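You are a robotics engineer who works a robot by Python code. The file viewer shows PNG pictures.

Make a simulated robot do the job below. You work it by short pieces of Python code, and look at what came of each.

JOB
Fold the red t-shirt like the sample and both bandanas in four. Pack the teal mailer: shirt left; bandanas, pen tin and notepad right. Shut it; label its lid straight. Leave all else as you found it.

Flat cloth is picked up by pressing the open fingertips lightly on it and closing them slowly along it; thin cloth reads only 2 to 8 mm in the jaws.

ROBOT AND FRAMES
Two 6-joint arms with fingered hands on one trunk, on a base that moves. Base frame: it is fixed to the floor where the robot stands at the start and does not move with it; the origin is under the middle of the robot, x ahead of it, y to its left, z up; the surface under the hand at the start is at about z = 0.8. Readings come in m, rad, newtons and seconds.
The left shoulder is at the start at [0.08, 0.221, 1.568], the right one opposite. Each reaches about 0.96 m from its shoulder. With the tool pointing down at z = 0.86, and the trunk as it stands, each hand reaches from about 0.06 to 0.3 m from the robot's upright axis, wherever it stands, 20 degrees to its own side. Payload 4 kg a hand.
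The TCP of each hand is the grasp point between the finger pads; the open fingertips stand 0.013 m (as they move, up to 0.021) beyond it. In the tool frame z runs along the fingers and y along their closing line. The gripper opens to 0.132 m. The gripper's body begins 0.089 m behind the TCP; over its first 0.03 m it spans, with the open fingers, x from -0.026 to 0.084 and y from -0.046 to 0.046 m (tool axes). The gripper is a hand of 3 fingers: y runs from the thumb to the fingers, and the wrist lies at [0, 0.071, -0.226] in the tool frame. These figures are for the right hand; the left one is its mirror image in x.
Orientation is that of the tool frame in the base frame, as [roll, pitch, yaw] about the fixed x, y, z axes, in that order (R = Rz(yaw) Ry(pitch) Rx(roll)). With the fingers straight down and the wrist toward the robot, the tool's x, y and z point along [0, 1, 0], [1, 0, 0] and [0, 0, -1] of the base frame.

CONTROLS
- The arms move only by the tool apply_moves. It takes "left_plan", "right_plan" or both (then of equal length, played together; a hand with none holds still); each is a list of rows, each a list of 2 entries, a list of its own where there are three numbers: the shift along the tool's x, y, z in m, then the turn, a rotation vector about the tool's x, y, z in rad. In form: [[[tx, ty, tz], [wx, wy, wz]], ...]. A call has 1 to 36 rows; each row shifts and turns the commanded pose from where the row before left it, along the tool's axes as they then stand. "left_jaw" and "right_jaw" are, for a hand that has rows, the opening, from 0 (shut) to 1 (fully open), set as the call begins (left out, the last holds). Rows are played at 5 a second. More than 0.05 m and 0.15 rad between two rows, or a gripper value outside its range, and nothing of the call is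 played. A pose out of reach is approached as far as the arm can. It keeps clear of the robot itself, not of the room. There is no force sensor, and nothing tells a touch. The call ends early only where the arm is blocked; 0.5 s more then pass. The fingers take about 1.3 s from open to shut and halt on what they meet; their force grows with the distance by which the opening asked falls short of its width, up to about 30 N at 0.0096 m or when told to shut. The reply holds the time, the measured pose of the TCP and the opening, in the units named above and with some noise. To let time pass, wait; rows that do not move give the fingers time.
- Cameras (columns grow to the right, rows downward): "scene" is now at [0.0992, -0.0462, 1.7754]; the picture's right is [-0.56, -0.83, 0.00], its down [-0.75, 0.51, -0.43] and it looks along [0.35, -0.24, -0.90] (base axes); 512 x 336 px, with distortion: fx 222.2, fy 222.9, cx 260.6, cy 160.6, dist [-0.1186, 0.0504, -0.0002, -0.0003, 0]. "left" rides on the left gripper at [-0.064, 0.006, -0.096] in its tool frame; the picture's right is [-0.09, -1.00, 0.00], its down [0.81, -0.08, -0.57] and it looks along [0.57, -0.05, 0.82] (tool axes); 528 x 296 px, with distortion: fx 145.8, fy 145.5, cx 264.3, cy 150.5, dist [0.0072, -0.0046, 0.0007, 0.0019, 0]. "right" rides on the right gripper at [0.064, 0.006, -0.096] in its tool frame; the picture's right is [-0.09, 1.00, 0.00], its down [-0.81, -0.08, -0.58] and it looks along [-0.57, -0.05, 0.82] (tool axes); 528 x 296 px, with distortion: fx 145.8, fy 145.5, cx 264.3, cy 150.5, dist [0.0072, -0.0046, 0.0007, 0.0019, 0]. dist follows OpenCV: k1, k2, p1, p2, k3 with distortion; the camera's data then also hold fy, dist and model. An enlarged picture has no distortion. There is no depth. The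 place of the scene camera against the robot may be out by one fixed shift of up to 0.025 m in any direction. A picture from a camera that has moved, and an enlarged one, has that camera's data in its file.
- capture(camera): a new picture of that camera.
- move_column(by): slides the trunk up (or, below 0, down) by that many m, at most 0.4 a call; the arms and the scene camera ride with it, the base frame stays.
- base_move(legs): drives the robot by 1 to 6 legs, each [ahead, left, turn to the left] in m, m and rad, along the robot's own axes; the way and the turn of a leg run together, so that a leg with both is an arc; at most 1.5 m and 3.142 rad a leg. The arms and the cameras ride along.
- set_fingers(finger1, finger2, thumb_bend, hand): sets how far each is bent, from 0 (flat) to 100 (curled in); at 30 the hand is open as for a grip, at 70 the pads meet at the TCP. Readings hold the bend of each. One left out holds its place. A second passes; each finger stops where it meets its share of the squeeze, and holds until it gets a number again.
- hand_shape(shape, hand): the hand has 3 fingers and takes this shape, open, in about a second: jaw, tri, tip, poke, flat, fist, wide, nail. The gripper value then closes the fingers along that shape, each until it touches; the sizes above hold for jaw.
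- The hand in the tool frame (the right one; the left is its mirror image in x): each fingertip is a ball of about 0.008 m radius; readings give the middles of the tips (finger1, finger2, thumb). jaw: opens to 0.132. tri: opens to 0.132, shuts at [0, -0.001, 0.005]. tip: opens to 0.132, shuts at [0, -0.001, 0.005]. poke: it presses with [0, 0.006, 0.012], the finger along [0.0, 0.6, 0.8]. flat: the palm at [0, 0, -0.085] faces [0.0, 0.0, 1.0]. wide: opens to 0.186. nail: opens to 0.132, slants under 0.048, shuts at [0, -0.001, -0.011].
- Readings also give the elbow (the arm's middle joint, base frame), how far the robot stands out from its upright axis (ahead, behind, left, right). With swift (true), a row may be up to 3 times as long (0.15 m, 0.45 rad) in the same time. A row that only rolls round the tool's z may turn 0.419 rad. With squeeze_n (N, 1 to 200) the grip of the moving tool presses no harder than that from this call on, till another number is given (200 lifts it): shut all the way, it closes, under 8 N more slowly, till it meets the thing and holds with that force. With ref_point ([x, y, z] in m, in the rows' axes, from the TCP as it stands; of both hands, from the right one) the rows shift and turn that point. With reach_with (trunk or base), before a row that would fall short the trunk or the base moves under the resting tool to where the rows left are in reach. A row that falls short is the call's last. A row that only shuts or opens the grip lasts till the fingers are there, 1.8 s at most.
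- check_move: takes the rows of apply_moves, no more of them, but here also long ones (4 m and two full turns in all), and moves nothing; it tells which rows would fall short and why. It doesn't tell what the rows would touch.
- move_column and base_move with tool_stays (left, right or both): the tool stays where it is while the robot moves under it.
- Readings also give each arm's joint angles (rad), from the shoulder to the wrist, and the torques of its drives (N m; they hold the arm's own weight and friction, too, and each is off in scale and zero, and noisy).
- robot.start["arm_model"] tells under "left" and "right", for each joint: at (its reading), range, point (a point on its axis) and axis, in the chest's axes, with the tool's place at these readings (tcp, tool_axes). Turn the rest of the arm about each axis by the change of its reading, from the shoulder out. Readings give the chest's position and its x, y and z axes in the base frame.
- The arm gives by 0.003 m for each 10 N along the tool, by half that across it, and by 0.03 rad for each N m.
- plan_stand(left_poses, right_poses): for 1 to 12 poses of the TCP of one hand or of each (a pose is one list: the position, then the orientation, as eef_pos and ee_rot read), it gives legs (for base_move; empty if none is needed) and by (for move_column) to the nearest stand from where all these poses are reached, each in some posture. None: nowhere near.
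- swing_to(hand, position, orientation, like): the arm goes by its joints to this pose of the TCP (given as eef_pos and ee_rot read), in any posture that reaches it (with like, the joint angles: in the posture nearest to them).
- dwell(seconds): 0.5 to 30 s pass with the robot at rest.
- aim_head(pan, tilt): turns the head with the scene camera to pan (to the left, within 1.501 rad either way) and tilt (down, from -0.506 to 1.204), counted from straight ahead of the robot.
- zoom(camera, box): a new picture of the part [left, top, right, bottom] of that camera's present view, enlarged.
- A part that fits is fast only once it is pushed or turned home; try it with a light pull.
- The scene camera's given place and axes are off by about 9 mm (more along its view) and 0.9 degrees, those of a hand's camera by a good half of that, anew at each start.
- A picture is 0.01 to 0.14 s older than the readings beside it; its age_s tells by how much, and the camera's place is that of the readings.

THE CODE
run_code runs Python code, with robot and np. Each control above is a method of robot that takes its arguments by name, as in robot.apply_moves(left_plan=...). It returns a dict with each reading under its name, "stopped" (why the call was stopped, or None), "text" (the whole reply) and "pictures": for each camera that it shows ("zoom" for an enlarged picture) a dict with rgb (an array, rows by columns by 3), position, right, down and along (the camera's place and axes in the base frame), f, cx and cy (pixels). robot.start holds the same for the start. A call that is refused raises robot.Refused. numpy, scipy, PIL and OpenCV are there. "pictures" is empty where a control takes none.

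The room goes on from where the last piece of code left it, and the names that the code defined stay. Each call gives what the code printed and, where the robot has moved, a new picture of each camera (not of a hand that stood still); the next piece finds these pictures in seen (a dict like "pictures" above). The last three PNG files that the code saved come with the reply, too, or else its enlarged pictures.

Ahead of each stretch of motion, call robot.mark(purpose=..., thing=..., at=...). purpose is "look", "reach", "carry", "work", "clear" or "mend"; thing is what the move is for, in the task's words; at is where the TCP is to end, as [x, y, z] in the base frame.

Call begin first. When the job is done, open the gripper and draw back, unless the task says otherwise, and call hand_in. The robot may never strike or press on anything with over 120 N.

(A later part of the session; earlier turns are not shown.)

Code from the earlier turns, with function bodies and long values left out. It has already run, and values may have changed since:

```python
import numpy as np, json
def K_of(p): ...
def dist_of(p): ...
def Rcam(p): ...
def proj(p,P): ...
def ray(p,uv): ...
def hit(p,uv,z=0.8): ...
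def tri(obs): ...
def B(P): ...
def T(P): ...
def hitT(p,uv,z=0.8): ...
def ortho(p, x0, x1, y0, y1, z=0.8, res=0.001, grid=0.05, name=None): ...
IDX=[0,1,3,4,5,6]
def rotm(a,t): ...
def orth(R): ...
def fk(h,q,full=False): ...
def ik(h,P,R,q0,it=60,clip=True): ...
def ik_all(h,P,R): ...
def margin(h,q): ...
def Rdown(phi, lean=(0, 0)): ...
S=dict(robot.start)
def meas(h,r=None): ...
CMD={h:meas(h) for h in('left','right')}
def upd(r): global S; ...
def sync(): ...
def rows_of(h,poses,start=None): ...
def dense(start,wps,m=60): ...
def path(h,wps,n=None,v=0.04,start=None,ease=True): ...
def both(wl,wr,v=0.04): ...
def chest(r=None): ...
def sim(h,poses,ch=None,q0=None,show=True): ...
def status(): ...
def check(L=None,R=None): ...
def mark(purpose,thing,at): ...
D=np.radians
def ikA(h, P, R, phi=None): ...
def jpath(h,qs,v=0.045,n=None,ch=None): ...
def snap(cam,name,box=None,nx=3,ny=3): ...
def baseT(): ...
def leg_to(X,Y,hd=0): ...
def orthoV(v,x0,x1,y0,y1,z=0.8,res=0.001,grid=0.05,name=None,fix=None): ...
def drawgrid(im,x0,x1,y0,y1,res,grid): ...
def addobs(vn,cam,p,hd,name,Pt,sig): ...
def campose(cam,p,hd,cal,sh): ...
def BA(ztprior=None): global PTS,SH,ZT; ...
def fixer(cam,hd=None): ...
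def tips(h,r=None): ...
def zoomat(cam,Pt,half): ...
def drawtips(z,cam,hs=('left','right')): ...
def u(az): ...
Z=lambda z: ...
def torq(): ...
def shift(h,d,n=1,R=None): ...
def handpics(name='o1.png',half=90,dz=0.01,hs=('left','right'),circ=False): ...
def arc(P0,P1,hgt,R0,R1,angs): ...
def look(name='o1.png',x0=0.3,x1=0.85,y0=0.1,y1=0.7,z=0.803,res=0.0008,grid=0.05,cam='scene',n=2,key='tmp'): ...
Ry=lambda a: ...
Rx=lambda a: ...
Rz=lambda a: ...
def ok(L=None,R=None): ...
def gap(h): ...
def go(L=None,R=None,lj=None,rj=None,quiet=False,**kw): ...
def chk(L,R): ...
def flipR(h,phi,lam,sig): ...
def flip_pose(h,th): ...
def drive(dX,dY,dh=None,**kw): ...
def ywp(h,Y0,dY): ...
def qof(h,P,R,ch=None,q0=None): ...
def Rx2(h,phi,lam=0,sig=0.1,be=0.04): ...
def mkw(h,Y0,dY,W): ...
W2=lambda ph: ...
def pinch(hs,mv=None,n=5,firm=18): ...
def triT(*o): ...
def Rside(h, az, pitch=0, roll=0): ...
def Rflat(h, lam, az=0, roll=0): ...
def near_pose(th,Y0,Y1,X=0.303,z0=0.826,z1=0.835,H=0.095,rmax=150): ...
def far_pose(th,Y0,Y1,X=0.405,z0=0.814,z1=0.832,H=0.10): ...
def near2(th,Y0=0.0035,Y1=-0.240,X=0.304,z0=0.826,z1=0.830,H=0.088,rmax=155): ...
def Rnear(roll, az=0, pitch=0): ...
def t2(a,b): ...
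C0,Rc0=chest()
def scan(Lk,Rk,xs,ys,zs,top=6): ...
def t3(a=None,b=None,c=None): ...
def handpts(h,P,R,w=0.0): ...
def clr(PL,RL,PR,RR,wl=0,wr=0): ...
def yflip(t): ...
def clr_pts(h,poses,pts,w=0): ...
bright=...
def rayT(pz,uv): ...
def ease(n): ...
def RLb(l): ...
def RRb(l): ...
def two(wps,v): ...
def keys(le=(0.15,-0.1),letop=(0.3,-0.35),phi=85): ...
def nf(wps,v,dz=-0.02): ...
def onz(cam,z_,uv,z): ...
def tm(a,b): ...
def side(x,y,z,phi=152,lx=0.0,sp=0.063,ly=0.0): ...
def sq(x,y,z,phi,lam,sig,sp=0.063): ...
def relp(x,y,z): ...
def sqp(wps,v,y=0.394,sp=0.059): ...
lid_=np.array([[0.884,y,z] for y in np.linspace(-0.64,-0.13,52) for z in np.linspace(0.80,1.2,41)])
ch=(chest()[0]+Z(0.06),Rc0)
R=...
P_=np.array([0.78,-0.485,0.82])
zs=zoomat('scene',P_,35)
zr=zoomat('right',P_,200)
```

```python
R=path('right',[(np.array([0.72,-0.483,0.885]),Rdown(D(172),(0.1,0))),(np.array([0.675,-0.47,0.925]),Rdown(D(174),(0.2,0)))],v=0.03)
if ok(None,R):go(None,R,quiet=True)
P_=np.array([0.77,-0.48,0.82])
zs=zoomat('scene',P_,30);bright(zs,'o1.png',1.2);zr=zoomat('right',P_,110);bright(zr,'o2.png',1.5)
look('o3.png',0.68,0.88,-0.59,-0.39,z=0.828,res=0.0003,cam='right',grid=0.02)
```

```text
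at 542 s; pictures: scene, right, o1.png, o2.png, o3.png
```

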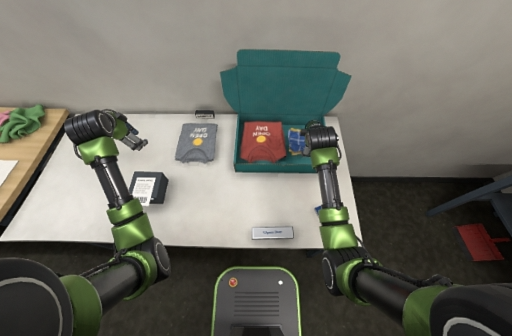

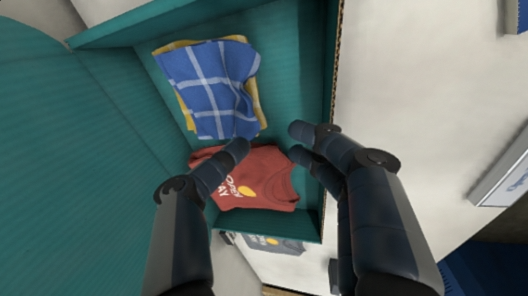

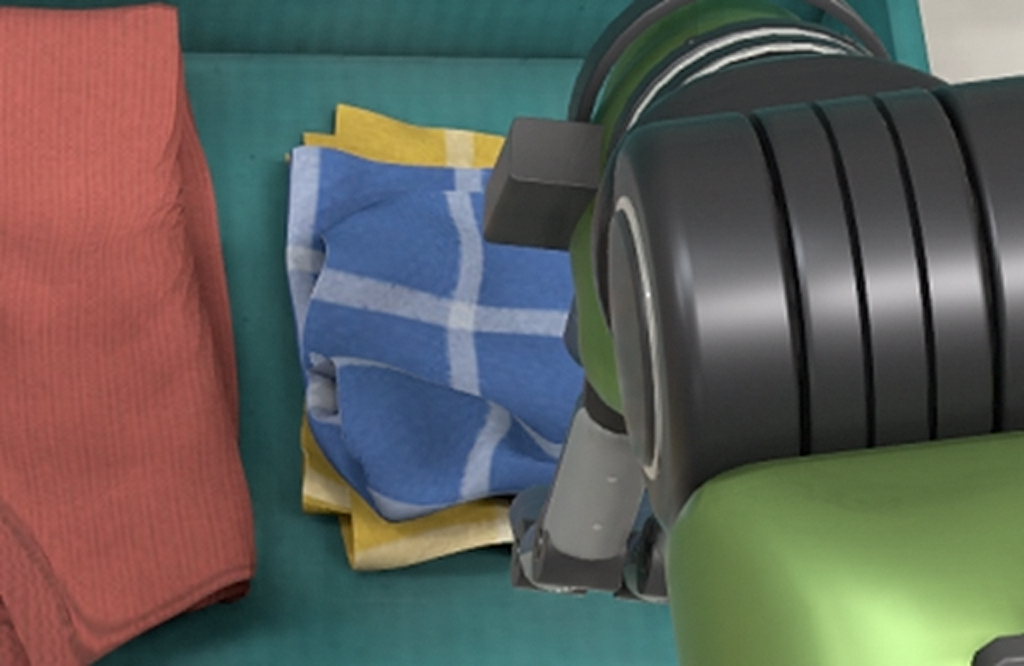

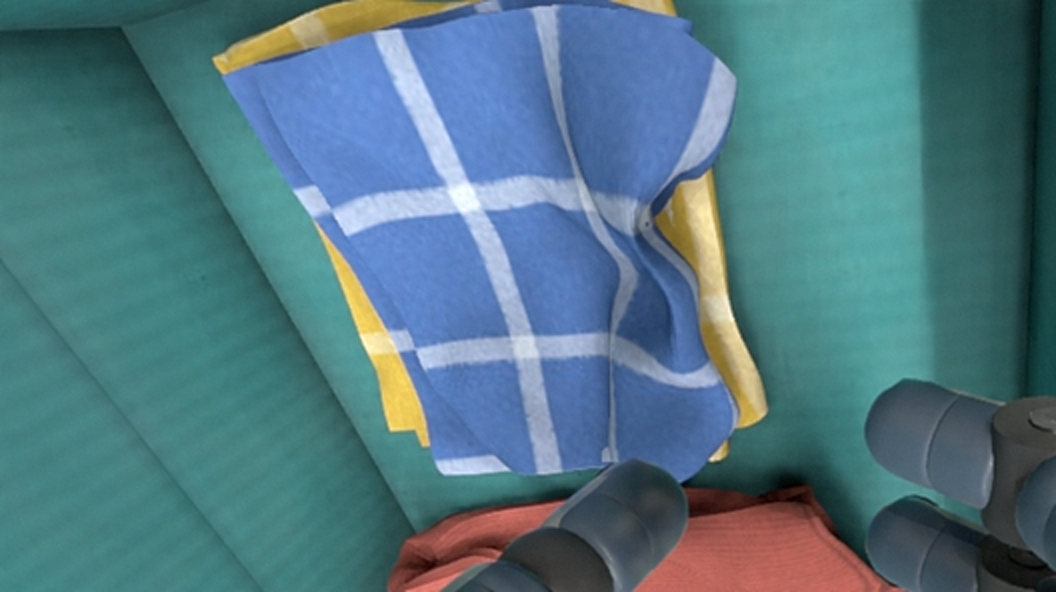

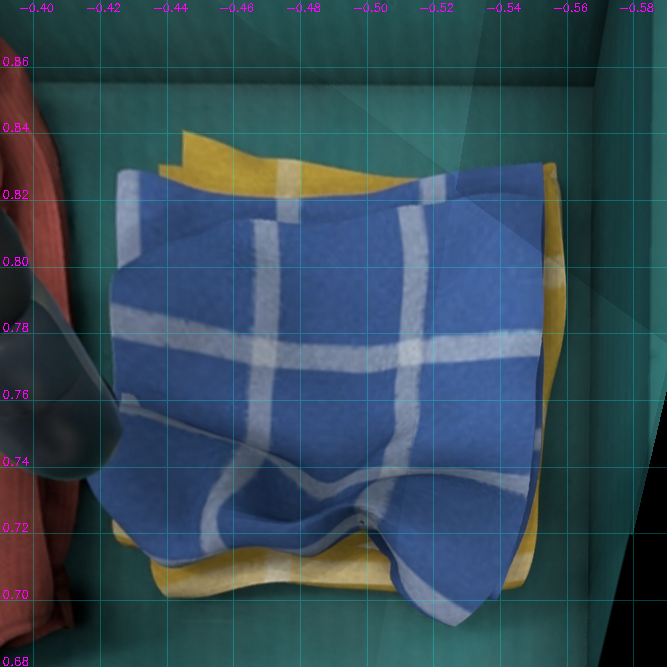

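```python
zl=None
t3((342,367),(611,455));t3((498,410),(617,347));t3((478,495),(715,378));t3((463,315),(523,348));t3((460,192),(420,358));t3((395,513),(733,418))
```

```text
[ 0.757 -0.429  0.829] [array([-0.1, -1.3]), array([ 0.9, -0.4])]
[ 0.739 -0.469  0.836] [array([-0.2, -1. ]), array([ 0.8, -0.4])]
[ 0.709 -0.459  0.843] [array([-0.7, -2. ]), array([ 1.6, -1.2])]
[ 0.781 -0.466  0.819] [array([-0. , -0.5]), array([ 0.4, -0.1])]
[ 0.82  -0.468  0.821] [array([-0.1,  0.7]), array([-0.6,  0.1])]
[ 0.711 -0.44   0.83 ] [array([-0.6, -1.7]), array([ 1.3, -0.9])]
at 542 s; pictures: none, as the robot has not moved
```

```python
Rs=Rdown(D(174),(0.0,0))
mark('work','blue bandana, smooth the fold',[0.70,-0.452,0.836])
R=path('right',[(np.array([0.728,-0.455,0.885]),Rdown(D(174),(0.08,0))),(np.array([0.733,-0.453,0.852]),Rs)],v=0.025)
if ok(None,R):
    go(None,R,rj=0.002/0.132,quiet=True)
    R=path('right',[(np.array([0.727,-0.452,0.839]),Rs),(np.array([0.702,-0.451,0.835]),Rs)],v=0.007)+[(np.array([0.70,-0.451,0.845]),Rs),(np.array([0.695,-0.452,0.868]),Rdown(D(174),(0.05,0))),(np.array([0.685,-0.455,0.895]),Rdown(D(174),(0.12,0))),(np.array([0.675,-0.458,0.915]),Rdown(D(174),(0.18,0)))]
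    go(None,R,quiet=True)
zs=zoomat('scene',P_,30);bright(zs,'o1.png',1.2);zr=zoomat('right',P_,110);bright(zr,'o2.png',1.5)
look('o3.png',0.66,0.88,-0.59,-0.39,z=0.823,res=0.0003,cam='right',grid=0.02)
```

```text
at 549 s; pictures: scene, right, o1.png, o2.png, o3.png
```

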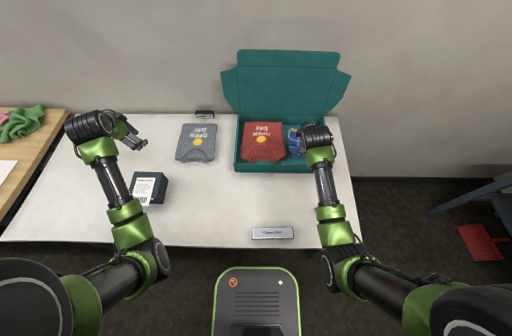

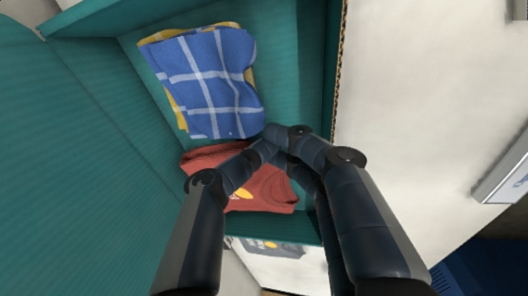

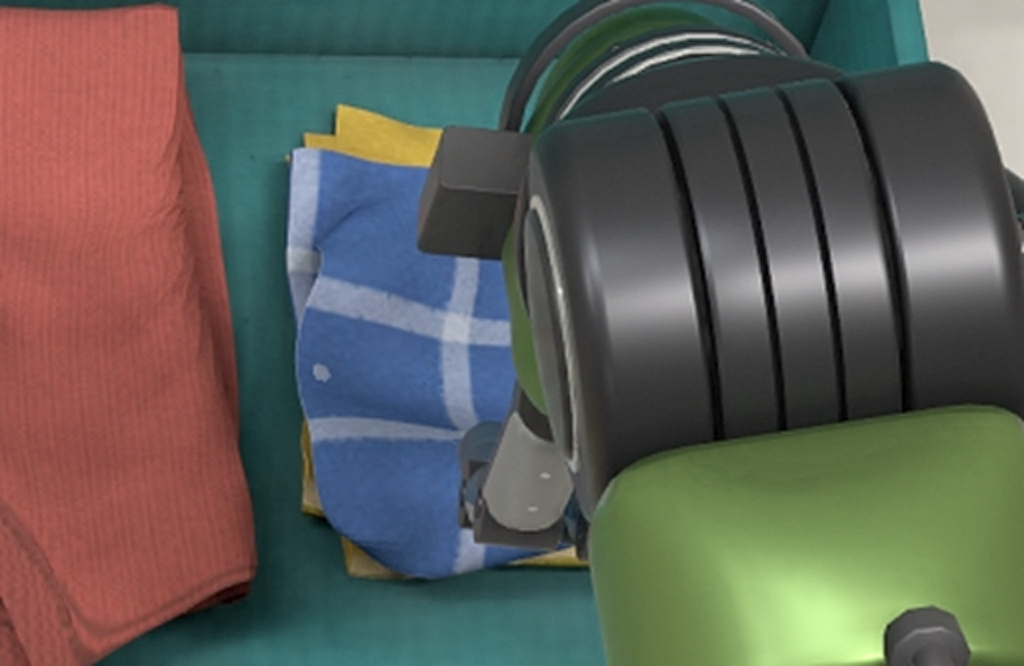

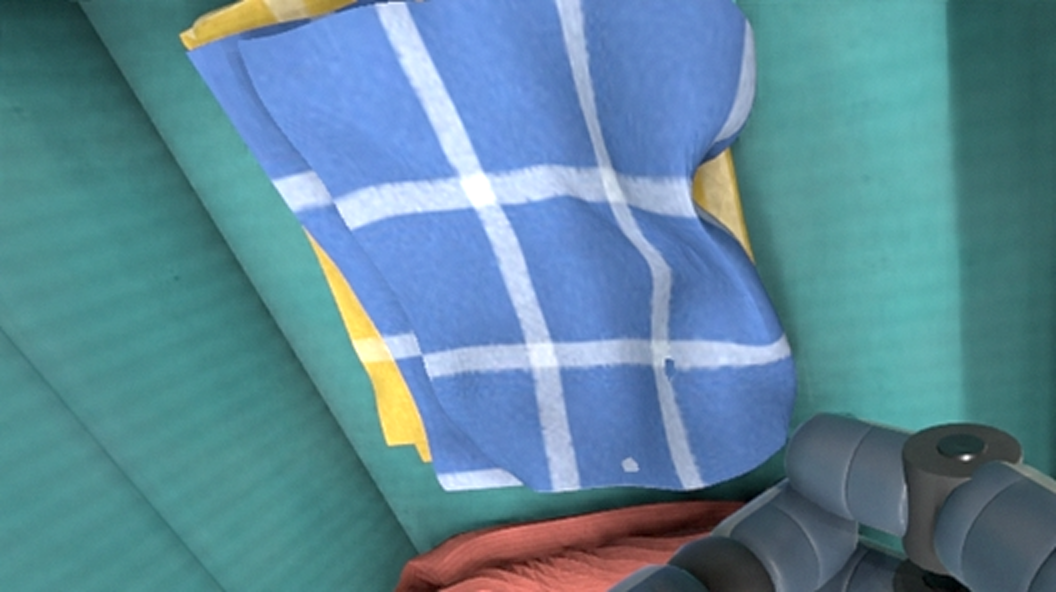

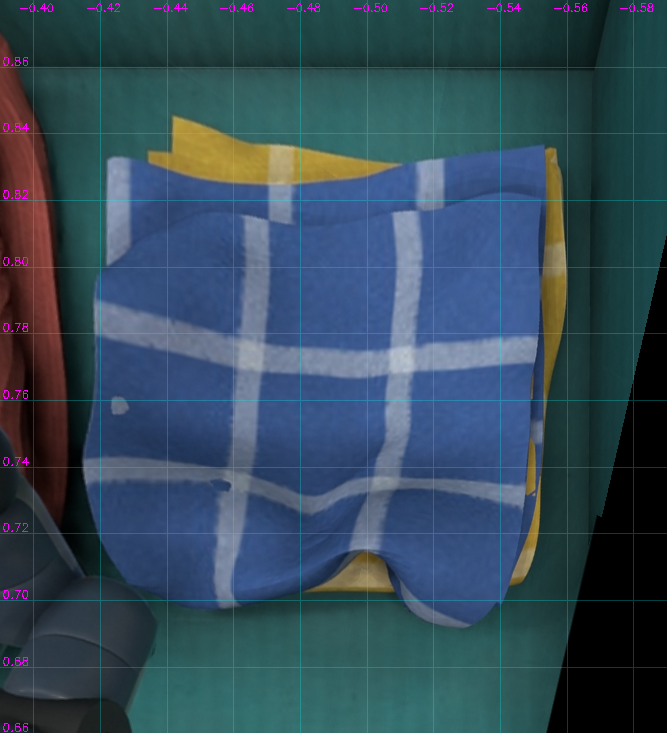

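```python
look('o1.png',0.32,0.42,-0.45,-0.24,z=0.82,res=0.0002,grid=0.01)
zr=zoomat('right',np.array([0.367,-0.343,0.81]),60);bright(zr,'o2.png',1.0)
zs=zoomat('scene',np.array([0.367,-0.343,0.81]),30);bright(zs,'o3.png',1.0)
```

```text
at 554 s; pictures: o1.png, o2.png, o3.png
```

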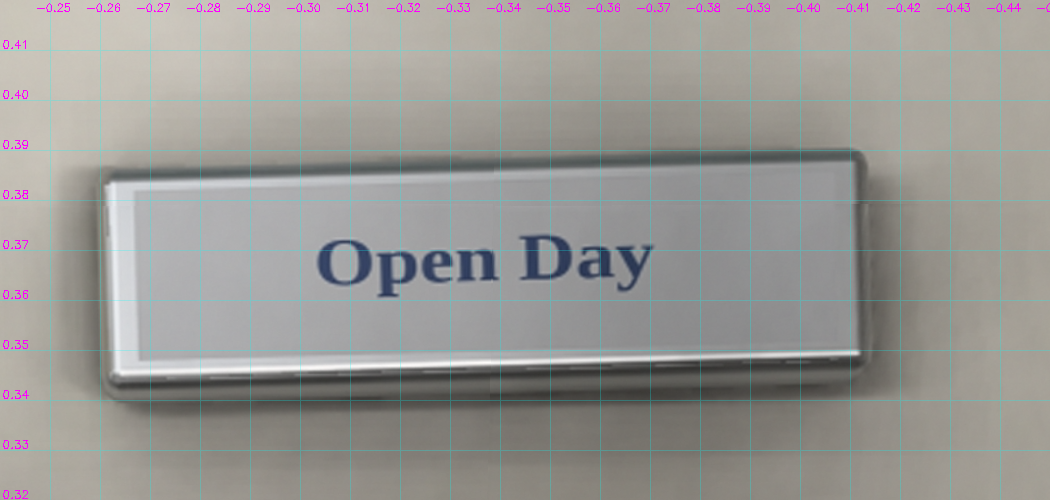

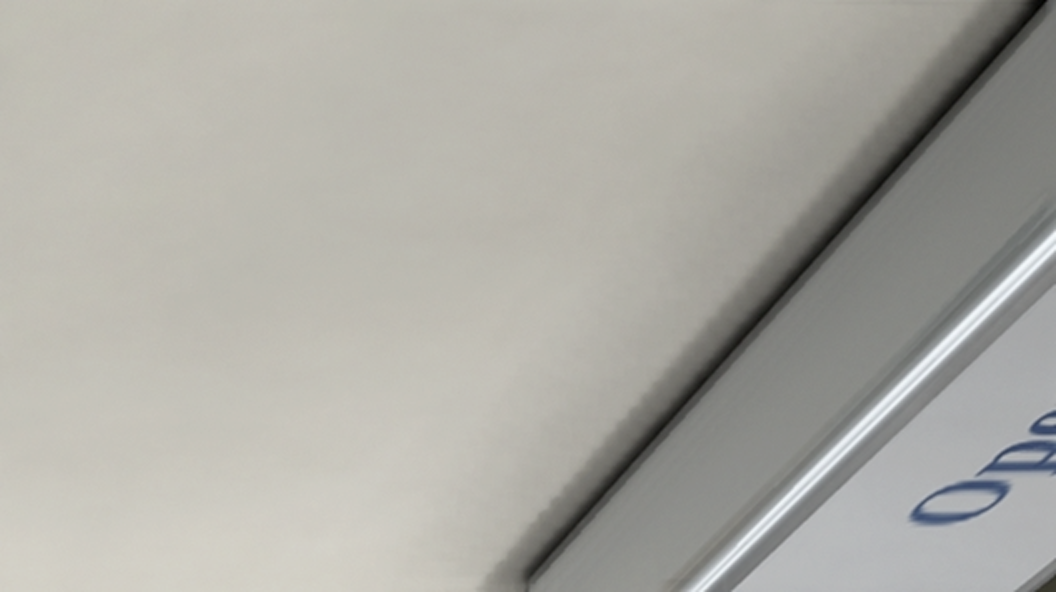

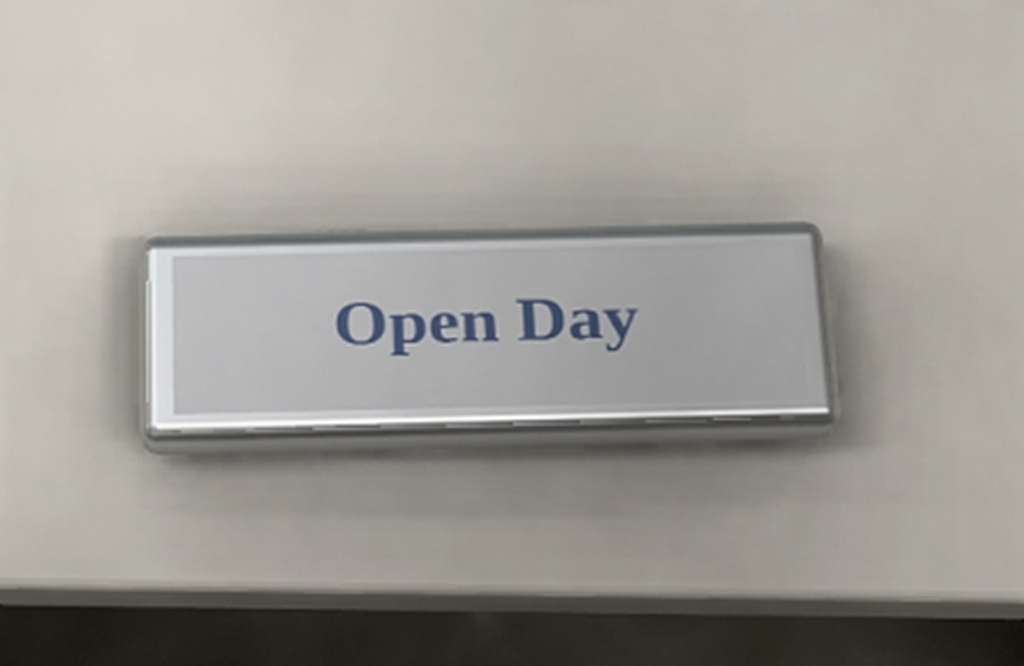

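```python
import inspect
status()
look('a.png',0.28,0.98,-0.72,-0.1,0.80,res=0.001)
```

```text
left P [0.6249, 0.129, 1.0482] dP(mm) [-0.9 -1.5 -1.6] dR [0. 0. 0.] w 0.036 q [ 0.442  0.18   1.976  0.051 -1.272 -2.8  ]
right P [0.6754, -0.4573, 0.9167] dP(mm) [0.4 0.7 1.7] dR [-0.008  0.003 -0.001] w 0.0002 q [-0.112  0.15   1.63  -0.201 -0.923 -2.871]
t 547.0 stopped None chest [ 0.054 -0.277  1.459]
at 556 s; pictures: a.png
```

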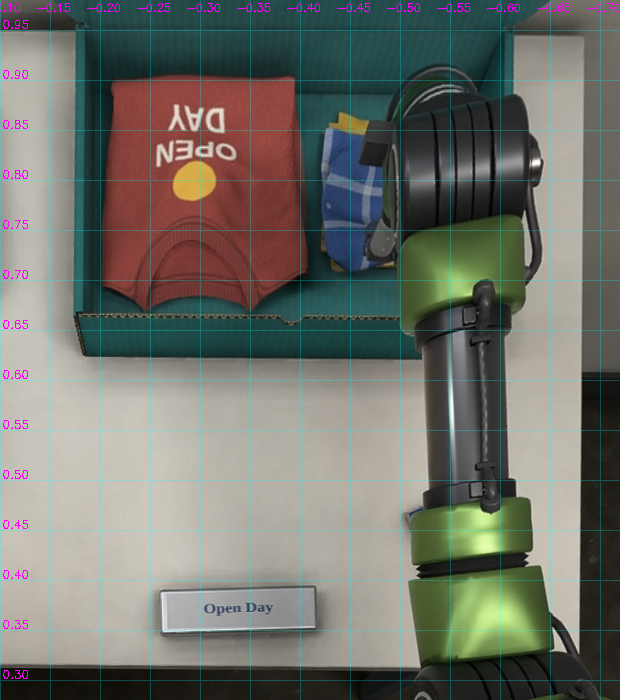

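```python
print(CMD['right'])
print(Rdown(D(181)))
print(Rflat('right',60,0,0))
print(Rflat('left',60,0,0))
look('a.png',0.31,0.43,-0.44,-0.24,0.82,res=0.0002,grid=0.01)
```

```text
(array([ 0.675, -0.458,  0.915]), array([[-0.103, -0.978,  0.179],
       [-0.995,  0.105,  0.   ],
       [-0.019, -0.178, -0.984]]))
[[ 0.017 -1.     0.   ]
 [-1.    -0.017  0.   ]
 [ 0.     0.    -1.   ]]
[[ 0.     0.5    0.866]
 [ 1.     0.     0.   ]
 [ 0.     0.866 -0.5  ]]
[[ 0.     0.5    0.866]
 [ 1.     0.     0.   ]
 [ 0.     0.866 -0.5  ]]
at 559 s; pictures: a.png
```

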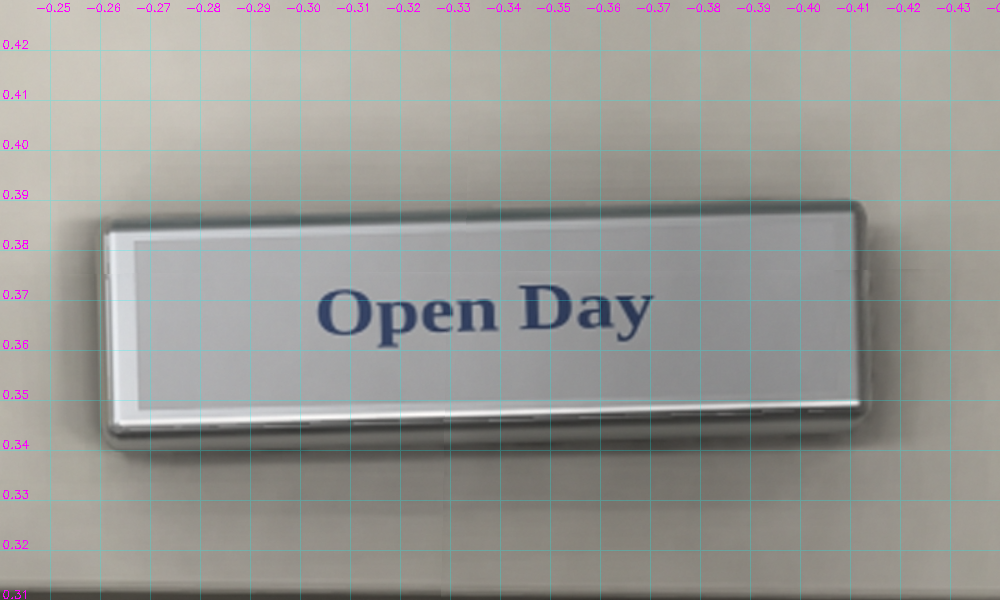

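```python
Rt=Rdown(D(181.5))
wp=[(np.array([0.62,-0.44,0.935]),Rdown(D(175),(0.15,0))),(np.array([0.42,-0.35,0.905]),Rdown(D(180),(0.02,0))),(np.array([0.366,-0.337,0.87]),Rt),(np.array([0.366,-0.337,0.85]),Rt)]
R=path('right',wp)
print(len(R));sim('right',R[::3]+[R[-1]])
if ok(R=R):
    mark('reach','pen tin',[0.366,-0.337,0.822])
    go(R=R,rj=0.068/0.132)
    print(tips('right'))
```

```text
13
right n 6 err 0.0000 margin 0.13 q_end [-0.759 -0.409  2.019 -0.5   -1.107 -2.297]
left P [0.625, 0.1291, 1.0482] dP(mm) [-0.8 -1.4 -1.6] dR [0. 0. 0.] w 0.036 q [ 0.44   0.182  1.972  0.049 -1.272 -2.8  ]
right P [0.3665, -0.3378, 0.849] dP(mm) [ 0.5 -0.8 -1. ] dR [-0.005 -0.001 -0.005] w 0.0681 q [-0.778 -0.41   2.021 -0.517 -1.121 -2.274]
t 564.1 stopped None chest [ 0.053 -0.275  1.459]
[[ 0.324 -0.352  0.844]
 [ 0.324 -0.327  0.844]
 [ 0.41  -0.337  0.845]]
at 564 s; pictures: scene, right
```

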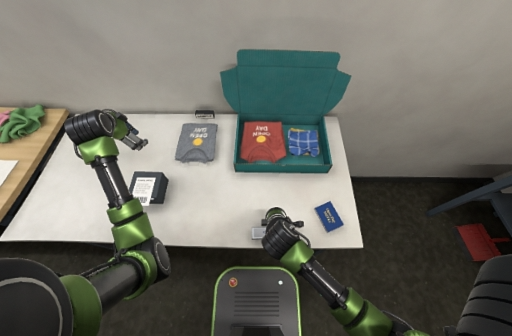

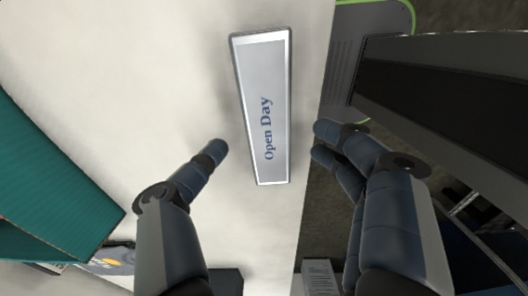

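```python
p=seen['right']
for uv in [(229,35),(291,28),(289,183),(257,185)]:
    print(onz('right',p,uv,0.82))
look('a.png',0.60,0.92,-0.62,-0.36,0.825,res=0.0004,grid=0.02)
look('b.png',0.34,0.52,-0.66,-0.46,0.81,res=0.0003,grid=0.02)
```

```text
[ 0.388 -0.41   0.82 ]
[ 0.347 -0.411  0.82 ]
[ 0.344 -0.264  0.82 ]
[ 0.383 -0.263  0.82 ]
at 564 s; pictures: a.png, b.png
```

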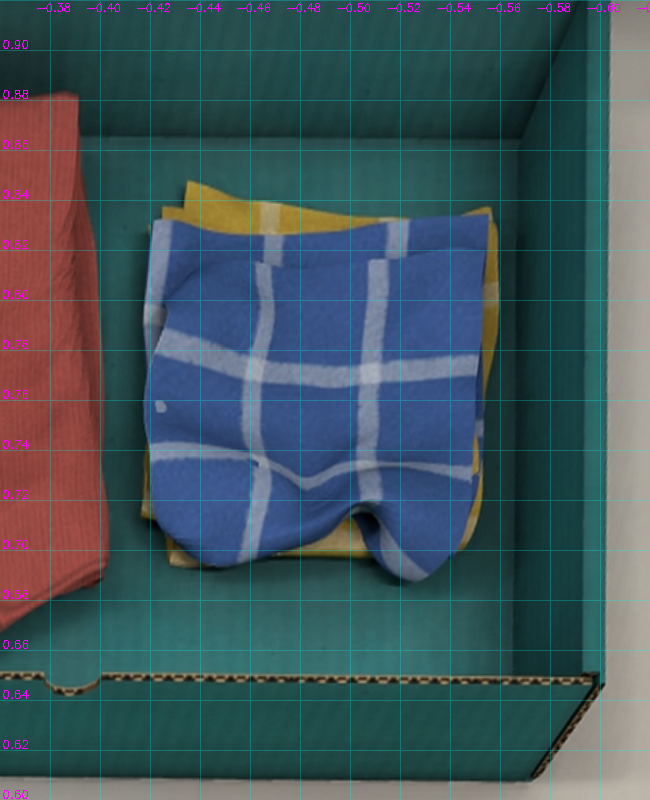

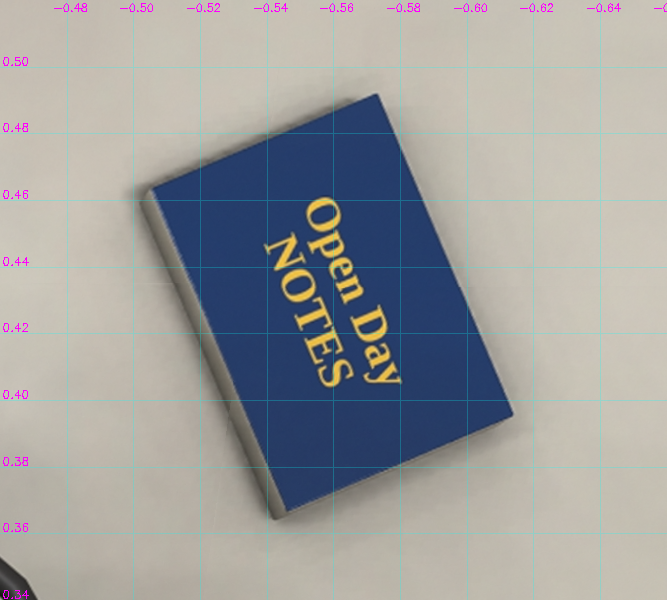

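```python
R=path('right',[(np.array([0.3655,-0.3365,0.818]),Rt)],n=3)
go(R=R,quiet=True)
go(R=shift('right',[0,0,0],1),rj=0,squeeze_n=14)
print(tips('right'))
```

```text
left P [0.6247, 0.129, 1.0482] dP(mm) [-1.1 -1.5 -1.6] dR [0. 0. 0.] w 0.036 q [ 0.44   0.182  1.974  0.049 -1.272 -2.8  ]
right P [0.3648, -0.3347, 0.8182] dP(mm) [-0.7  1.8  0.2] dR [-0.003 -0.001 -0.005] w 0.0404 q [-0.787 -0.4    1.922 -0.545 -1.049 -2.215]
t 567.0 stopped None chest [ 0.052 -0.276  1.459]
[[ 0.335 -0.348  0.814]
 [ 0.335 -0.323  0.814]
 [ 0.393 -0.334  0.814]]
at 567 s; pictures: scene, right
```

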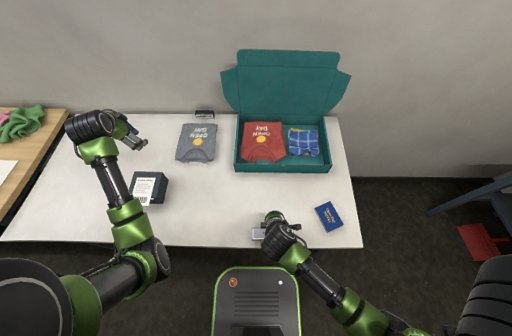

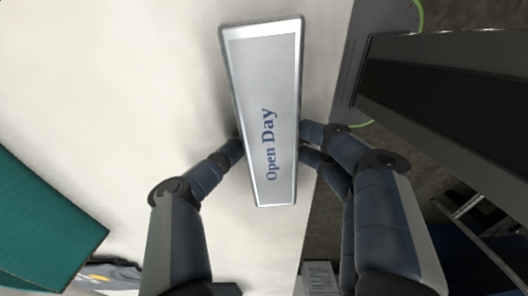

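```python
print(S['text'][:1500] if isinstance(S,dict) and 'text' in S else type(S))
p=seen['scene']
for z in (0.2,0.3,0.4):
    print(z,[np.round(onz('scene',p,uv,z),3) for uv in [(256,267),(216,290),(300,290)]])
from PIL import Image
Image.fromarray(np.clip(seen['right']['rgb'].astype(float)*1.8,0,255).astype('uint8')).resize((1056,592),Image.LANCZOS).save('a.png')
```

```text
t: 567.0
left_eef_pos: [0.5887, -0.2457, 1.0482]
left_ee_rot: [-2.997, -0.302, -1.531]
left_width: 0.036
left_shape: jaw
left_bend: [59.0, 59.0, 59.0]
left_fingertips: [[-0.0122, 0.0262, 0.0052], [0.0119, 0.0258, 0.0051], [0.0003, -0.0274, 0.004]]
left_joint angles: [0.44, 0.182, 0.0, 1.974, 0.049, -1.272, -2.8]
left_joint torques: [1.23, 17.17, 0.31, 5.81, 0.07, 0.66, 0.03]
left_elbow: [0.1783, -0.1374, 1.0993]
right_eef_pos: [0.1126, -0.4821, 0.8182]
right_ee_rot: [-3.141, -0.003, -2.149]
right_width: 0.0404
right_shape: jaw
right_bend: [57.0, 57.0, 58.0]
right_fingertips: [[0.0124, 0.03, 0.0043], [-0.0119, 0.0293, 0.0041], [-0.0001, -0.0283, 0.0045]]
right_joint angles: [-0.787, -0.4, 0.0, 1.922, -0.545, -1.049, -2.215]
right_joint torques: [-0.67, 1.29, -1.19, 8.23, -0.58, 0.33, 0.03]
right_elbow: [-0.2813, -0.5061, 1.0981]
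right joints allow a turn about the tool's z of: [1.396, -0.524]
trunk travel left (down, up): [-0.711, 0.129]
robot x, y, heading: [-0.111, -0.2582, -0.602]
stands out: [0.62, 0.29, 0.495, 0.373]
chest position: [-0.1121, -0.2571, 1.4586]
chest axes: [[0.8263, -0.5633, -0.0015], [0.5633, 0.8263, -0.0005], [0.0015, -0.0004, 1.0]]
head pan, tilt: [0.0, 1.049]
0.2 [array([ 0.289, -0.273,  0.2  ]), array([ 0.16 , -0.042,  0.2  ]), array([ 0.161, -0.531,  0.2  ])]
0.3 [array([ 0.282, -0.274,  0.3  ]), array([ 0.162, -0.059,  0.3  ]), array([ 0.163, -0.514,  0.3  ])]
0.4 [array([ 0.275, -0.275,  0.4  ]), array([ 0.164, -0.075,  0.4  ]), array([ 0.165, -0.497,  0.4  ])]
at 567 s; pictures: a.png
```

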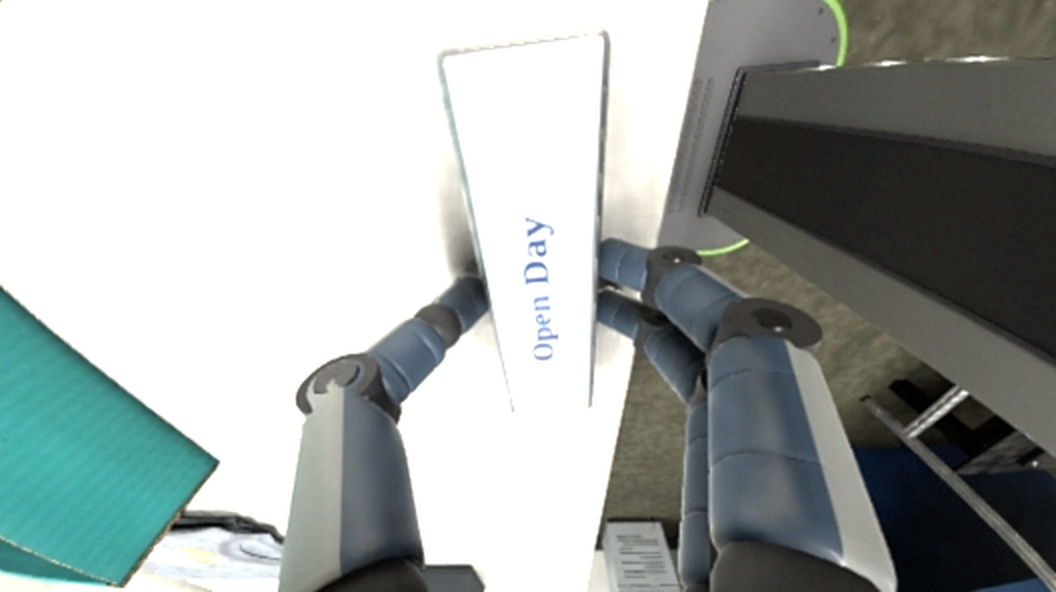

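```python
ch=chest().copy();print(ch)
ch2=ch+np.array([0.012,-0.108,0])
for ln in (0,0.05,0.1):
    for z in (0.835,0.92):
        print(ln,z,qof('right',np.array([0.806,-0.483,z]),Rdown(D(180),(ln,0)),ch=ch2))
print(clr_pts('right',[(np.array([0.806,-0.483,0.84]),Rdown(D(180),(0.04,0)))],lid_,0.055))
```

```text
Traceback (most recent call last):
  File "code214", line 1, in <module>
    ch=chest().copy();print(ch)
       ^^^^^^^^^^^^
AttributeError: 'tuple' object has no attribute 'copy'
at 567 s; pictures: none, as the robot has not moved
```

```python
HG=np.array([0.885,0,0.872]);YC={'right':-0.570,'left':-0.197}
def lidax(a):
    a=D(a);return np.array([-np.cos(a),0,np.sin(a)]),np.array([-np.sin(a),0,-np.cos(a)])
def flap_pose(h,a,f,s=0.23,r=0.042,ln=15):
    sg=1 if h=='left' else -1
    e,n=lidax(a);o=np.array([0,sg,0.])
    d=np.cos(D(f))*o+np.sin(D(f))*n
    m=-np.sin(D(f))*o+np.cos(D(f))*n   # flap's inner normal
    P=HG+np.array([0,YC[h],0])+s*e+r*d
    z=-(np.cos(D(ln))*e+np.sin(D(ln))*d);y=m;x=np.cross(y,z)
    return P,np.array([x,y,z]).T
seq=[(90,0),(90,25),(88,50),(84,75),(78,95),(65,98),(52,98),(40,98),(28,98)]
Lk=[flap_pose('left',a,f) for a,f in seq];Rk=[flap_pose('right',a,f) for a,f in seq]
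for x in (0.054,0.075):
  for z in (1.46,1.52,1.58):
    ch=(np.array([x,-0.384,z]),Rc0);print(x,z)
    q=sim('right',Rk,ch=ch);print(q[0][IDX],q[4][IDX],[round(margin('right',k),2) for k in q])
    print('  tin',qof('right',np.array([0.806,-0.483,0.835]),Rdown(D(180),(0.04,0)),ch=ch))
```

```text
0.054 1.46
right n 9 err 0.0650 margin 0.00 q_end [-0.353 -0.09   1.535 -1.345 -1.094 -0.043]
[ 0.1    1.059  0.652  0.309 -1.036 -3.002] [-0.193  0.64   1.359 -0.786 -1.715 -1.35 ] [np.float64(0.0), np.float64(0.35), np.float64(0.69), np.float64(0.47), np.float64(0.29), np.float64(0.38), np.float64(0.59), np.float64(0.78), np.float64(0.91)]
  tin [-0.198  0.795  0.396 -0.255 -0.475 -2.768]
0.054 1.52
right n 9 err 0.0953 margin 0.00 q_end [-0.353 -0.035  1.293 -1.445 -1.062  0.166]
[ 0.101  1.117  0.363  0.367 -0.817 -3.002] [-0.193  0.597  1.255 -0.777 -1.61  -1.246] [np.float64(0.0), np.float64(0.36), np.float64(0.82), np.float64(0.59), np.float64(0.4), np.float64(0.49), np.float64(0.69), np.float64(0.86), np.float64(0.95)]
  tin [-0.199  0.782  0.28  -0.185 -0.335 -2.824]
0.054 1.58
right n 9 err 0.1359 margin 0.00 q_end [-0.354  0.066  0.973 -1.568 -1.048  0.416]
[ 0.102  1.053  0.335  0.37  -0.718 -3.002] [-0.193  0.579  1.109 -0.779 -1.494 -1.131] [np.float64(0.0), np.float64(0.38), np.float64(0.91), np.float64(0.71), np.float64(0.51), np.float64(0.6), np.float64(0.79), np.float64(0.93), np.float64(0.94)]
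  tin [-0.2    0.813  0.088 -0.186 -0.163 -2.821]
0.075 1.46
right n 9 err 0.0549 margin 0.00 q_end [-0.376 -0.142  1.586 -1.346 -1.116 -0.036]
[ 0.103  0.951  0.866  0.295 -1.138 -3.002] [-0.2    0.585  1.457 -0.794 -1.749 -1.376] [np.float64(0.0), np.float64(0.35), np.float64(0.64), np.float64(0.44), np.float64(0.26), np.float64(0.36), np.float64(0.57), np.float64(0.77), np.float64(0.89)]
  tin [-0.205  0.726  0.511 -0.274 -0.526 -2.749]
0.075 1.52
right n 9 err 0.0725 margin 0.00 q_end [-0.376 -0.088  1.348 -1.438 -1.084  0.167]
[ 0.103  0.938  0.716  0.322 -0.984 -3.002] [-0.201  0.536  1.357 -0.78  -1.645 -1.27 ] [np.float64(0.0), np.float64(0.36), np.float64(0.77), np.float64(0.55), np.float64(0.36), np.float64(0.47), np.float64(0.67), np.float64(0.84), np.float64(0.92)]
  tin [-0.206  0.763  0.287 -0.245 -0.334 -2.759]
0.075 1.58
right n 9 err 0.1112 margin 0.00 q_end [-0.376  0.008  1.043 -1.551 -1.068  0.404]
[ 0.105  1.029  0.365  0.403 -0.739 -3.002] [-0.201  0.512  1.22  -0.779 -1.531 -1.157] [np.float64(0.0), np.float64(0.37), np.float64(0.92), np.float64(0.67), np.float64(0.48), np.float64(0.58), np.float64(0.77), np.float64(0.91), np.float64(0.94)]
  tin [-0.207  0.796  0.089 -0.229 -0.154 -2.772]
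at 567 s; pictures: none, as the robot has not moved
```

```python
Rp=Rdown(D(180),(0.0,0))
R=path('right',[(np.array([0.3655,-0.3365,0.85]),Rt),(np.array([0.42,-0.355,0.905]),Rt),(np.array([0.52,-0.376,0.925]),Rp)],v=0.035)
if ok(R=R):
    mark('carry','pen tin',[0.806,-0.483,0.838])
    go(R=R)
    if S['right_width']>0.035:
        x,y,_=baseT();drive(0.072-x,-0.384-y);status()
```

```text
left P [0.6245, 0.1292, 1.0483] dP(mm) [-1.3 -1.3 -1.5] dR [0. 0. 0.] w 0.036 q [ 0.442  0.18   1.976  0.051 -1.272 -2.8  ]
right P [0.5198, -0.3759, 0.9254] dP(mm) [-0.2  0.1  0.4] dR [-0.006  0.001 -0.002] w 0.0404 q [-0.37  -0.093  1.976 -0.257 -1.232 -2.766]
t 569.5 stopped None chest [ 0.053 -0.275  1.459]
base [ 0.068 -0.388 -0.006] None
left P [0.6435, 0.0224, 1.0481] dP(mm) [-1.3 -1.3 -1.5] dR [0. 0. 0.] w 0.036 q [ 0.442  0.18   1.976  0.051 -1.272 -2.8  ]
right P [0.5381, -0.4833, 0.9244] dP(mm) [-0.2  0.1  0.4] dR [0. 0. 0.] w 0.0407 q [-0.372 -0.094  1.977 -0.258 -1.229 -2.765]
t 571.5 stopped None chest [ 0.071 -0.382  1.459]
at 571 s; pictures: scene, right, left
```

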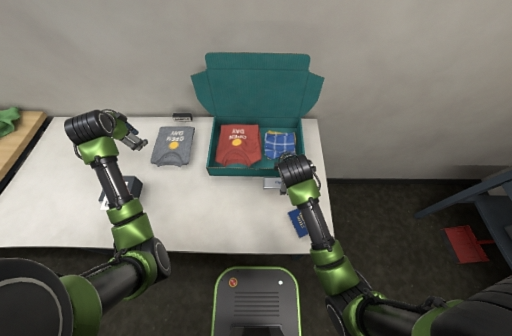

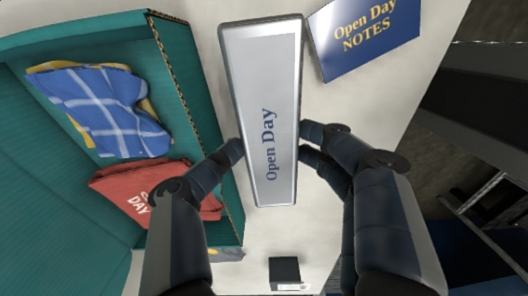

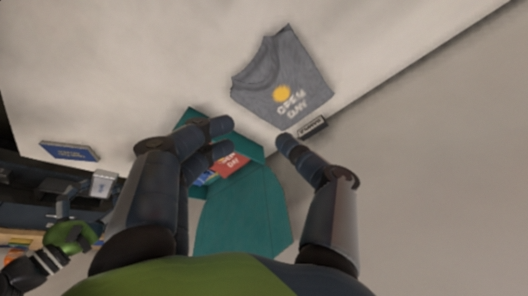

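```python
look('a.png',0.58,0.93,-0.64,-0.14,0.872,res=0.0005,grid=0.02)
```

```text
at 571 s; pictures: a.png
```

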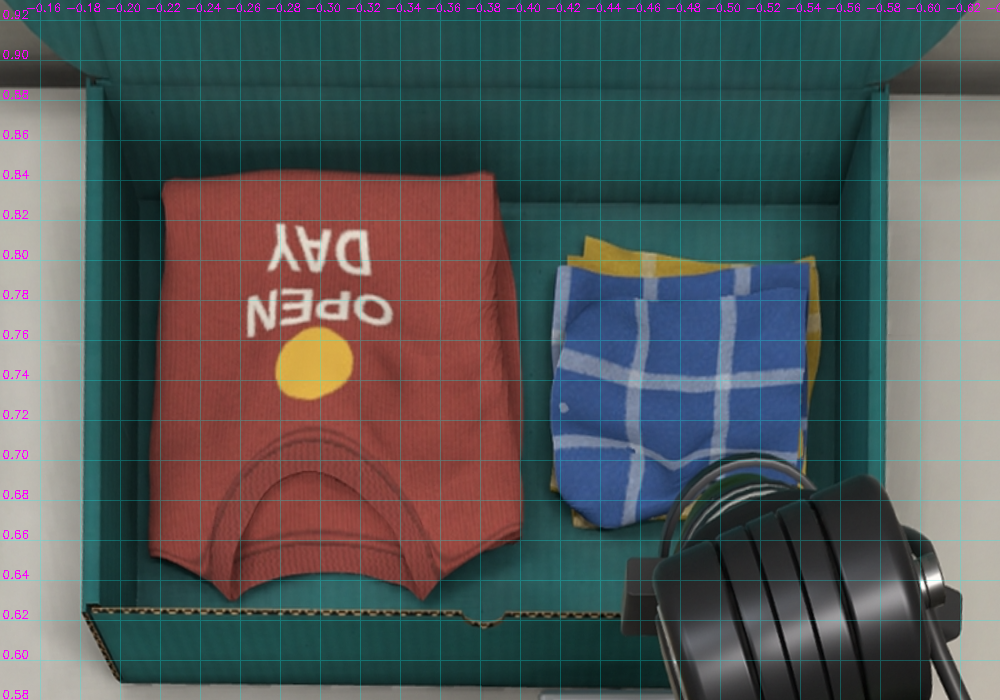

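```python
Rp=Rdown(D(180),(0.03,0))
R=path('right',[(np.array([0.70,-0.482,0.92]),Rp),(np.array([0.785,-0.481,0.895]),Rp),(np.array([0.803,-0.481,0.862]),Rp),(np.array([0.804,-0.481,0.838]),Rp)],v=0.035)
sim('right',R);print(clr_pts('right',R,lid_,0.056))
if ok(R=R):
    go(R=R)
```

```text
right n 11 err 0.0000 margin 0.13 q_end [-0.207  0.745  0.489 -0.266 -0.533 -2.754]
0.013
left P [0.6427, 0.0226, 1.047] dP(mm) [-2.2 -1.1 -2.6] dR [0. 0. 0.] w 0.036 q [ 0.442  0.178  1.979  0.052 -1.274 -2.801]
right P [0.8032, -0.4802, 0.8366] dP(mm) [-0.8  0.8 -1.4] dR [-0.004 -0.003 -0.003] w 0.0407 q [-0.215  0.698  0.581 -0.267 -0.576 -2.756]
t 574.5 stopped None chest [ 0.075 -0.383  1.459]
at 575 s; pictures: scene, right
```

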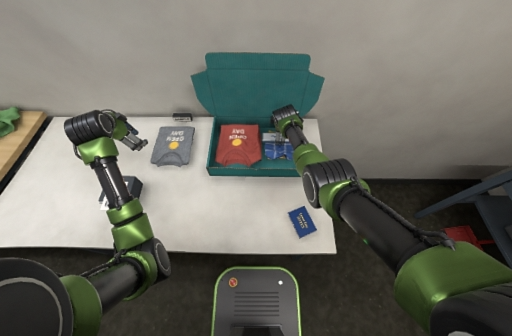

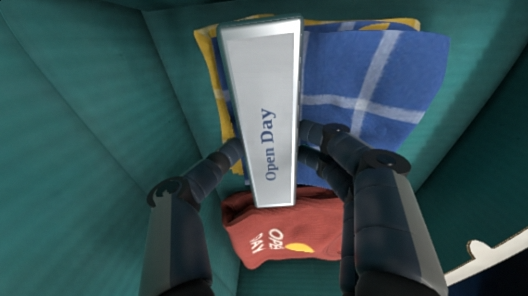

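```python
c=np.array([[0.463,-0.506],[0.491,-0.573],[0.396,-0.613],[0.367,-0.545]])
nc=c.mean(0);ax=((c[0]-c[3])+(c[1]-c[2]))/2;naz=np.degrees(np.arctan2(ax[1],ax[0]));print(nc,naz,np.linalg.norm(ax),np.linalg.norm(c[0]-c[1]))
mark('clear','pen tin',[0.79,-0.481,0.90])
go(R=path('right',[(np.array([0.804,-0.481,0.836]),Rp)],n=2,ease=False),rj=0.056/0.132,quiet=True)
Rn=Rdown(D(naz+90))
R1=path('right',[(np.array([0.802,-0.481,0.865]),Rp),(np.array([0.78,-0.483,0.90]),Rp)],n=3,ease=False)
R2=path('right',[(np.array([0.65,-0.50,0.925]),Rdown(D(160),(0.02,0))),(np.array([0.47,-0.55,0.90]),Rdown(D(120))),(np.array([nc[0],nc[1],0.865]),Rn),(np.array([nc[0],nc[1],0.845]),Rn)],start=R1[-1])
sim('right',R1+R2);print(len(R2))
if ok(R=R1+R2):
    go(R=R1,quiet=True)
    mark('reach','notepad',[nc[0],nc[1],0.815])
    go(R=R2,rj=0.094/0.132);print(tips('right'))
```

```text
[ 0.429 -0.559] 22.47060199706317 0.10334650453692182 0.07261542535852827
right n 16 err 0.0000 margin 0.14 q_end [-0.409 -0.283  1.913 -0.697 -1.625 -1.596]
13
left P [0.6429, 0.0224, 1.0472] dP(mm) [-1.9 -1.3 -2.4] dR [0. 0. 0.] w 0.036 q [ 0.44   0.182  1.974  0.049 -1.272 -2.8  ]
right P [0.429, -0.5593, 0.8457] dP(mm) [-0.2 -0.   0.7] dR [ 0.     0.001 -0.003] w 0.0936 q [-0.417 -0.284  1.918 -0.7   -1.635 -1.592]
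t 579.8 stopped None chest [ 0.071 -0.384  1.459]
[[ 0.397 -0.513  0.841]
 [ 0.42  -0.504  0.841]
 [ 0.451 -0.611  0.842]]
at 580 s; pictures: scene, right
```

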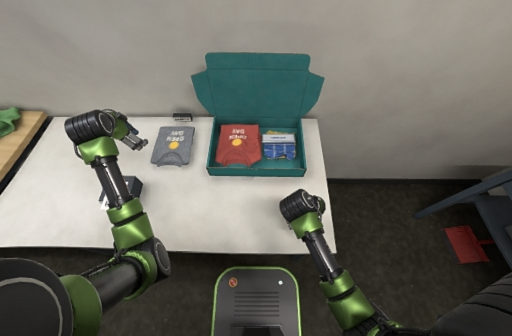

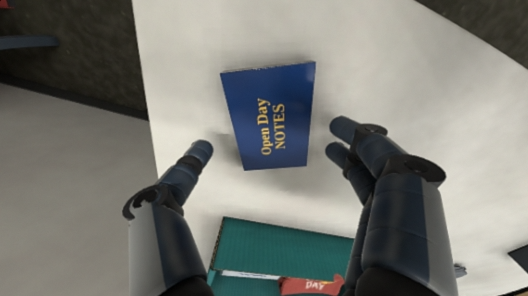

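```python
p=seen['right']
for z in (0.808,0.81,0.813):
    cs=np.array([onz('right',p,uv,z) for uv in [(220.5,72),(316,62),(306.5,166),(244,170.5)]]);print(z,cs[:,:2].tolist() and np.round(cs[:,:2],4).tolist(),cs.mean(0),np.linalg.norm(cs[0]-cs[1]),np.linalg.norm(cs[1]-cs[2]))
look('a.png',0.60,0.92,-0.62,-0.36,0.838,res=0.0004,grid=0.02)
```

```text
0.808 [[0.3946, -0.6107], [0.3661, -0.5415], [0.4648, -0.4996], [0.4944, -0.5693]] [ 0.43  -0.555  0.808] 0.07489416492009372 0.1071665830172208
0.81 [[0.3942, -0.6103], [0.3661, -0.5421], [0.4633, -0.5009], [0.4925, -0.5695]] [ 0.429 -0.556  0.81 ] 0.07375060344996734 0.10553025293256942
0.813 [[0.3935, -0.6096], [0.3662, -0.543], [0.4611, -0.5028], [0.4896, -0.5698]] [ 0.428 -0.556  0.813] 0.07203526124477784 0.10307575780559242
at 580 s; pictures: a.png
```

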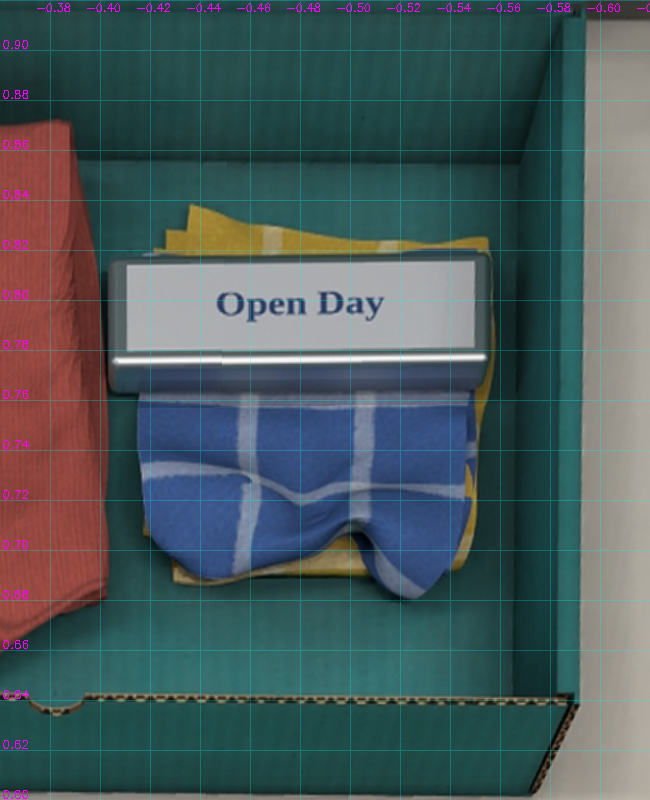

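```python
go(R=path('right',[(np.array([0.4285,-0.557,0.8135]),Rn)],n=3),quiet=True)
go(R=shift('right',[0,0,0],1),rj=0,squeeze_n=14);print(tips('right'))
if S['right_width']>0.06:
    Rp=Rdown(D(179),(0.0,0))
    R=path('right',[(np.array([0.4285,-0.557,0.84]),Rn),(np.array([0.47,-0.545,0.895]),Rdown(D(128))),(np.array([0.60,-0.505,0.915]),Rdown(D(163))),(np.array([0.70,-0.485,0.90]),Rp),(np.array([0.718,-0.483,0.865]),Rp)],v=0.035)
    sim('right',R)
    if ok(R=R):
        mark('carry','notepad',[0.718,-0.483,0.83])
        go(R=R)
```

```text
left P [0.6426, 0.0224, 1.0472] dP(mm) [-2.3 -1.3 -2.4] dR [0. 0. 0.] w 0.036 q [ 0.44   0.18   1.974  0.051 -1.272 -2.8  ]
right P [0.4278, -0.5559, 0.8143] dP(mm) [-0.7  1.1  0.8] dR [ 0.003  0.    -0.001] w 0.0686 q [-0.426 -0.276  1.82  -0.696 -1.571 -1.529]
t 583.1 stopped None chest [ 0.071 -0.384  1.459]
[[ 0.4   -0.521  0.81 ]
 [ 0.422 -0.511  0.809]
 [ 0.444 -0.596  0.81 ]]
right n 17 err 0.0000 margin 0.16 q_end [-0.239  0.376  1.204 -0.205 -0.909 -2.816]
left P [0.6427, 0.0226, 1.047] dP(mm) [-2.2 -1.1 -2.6] dR [0. 0. 0.] w 0.036 q [ 0.442  0.178  1.979  0.051 -1.272 -2.8  ]
right P [0.7184, -0.4837, 0.8662] dP(mm) [ 0.4 -0.7  1.2] dR [ 0.001  0.002 -0.004] w 0.0685 q [-0.243  0.365  1.232 -0.211 -0.927 -2.806]
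t 587.0 stopped None chest [ 0.072 -0.384  1.458]
at 587 s; pictures: scene, right
```

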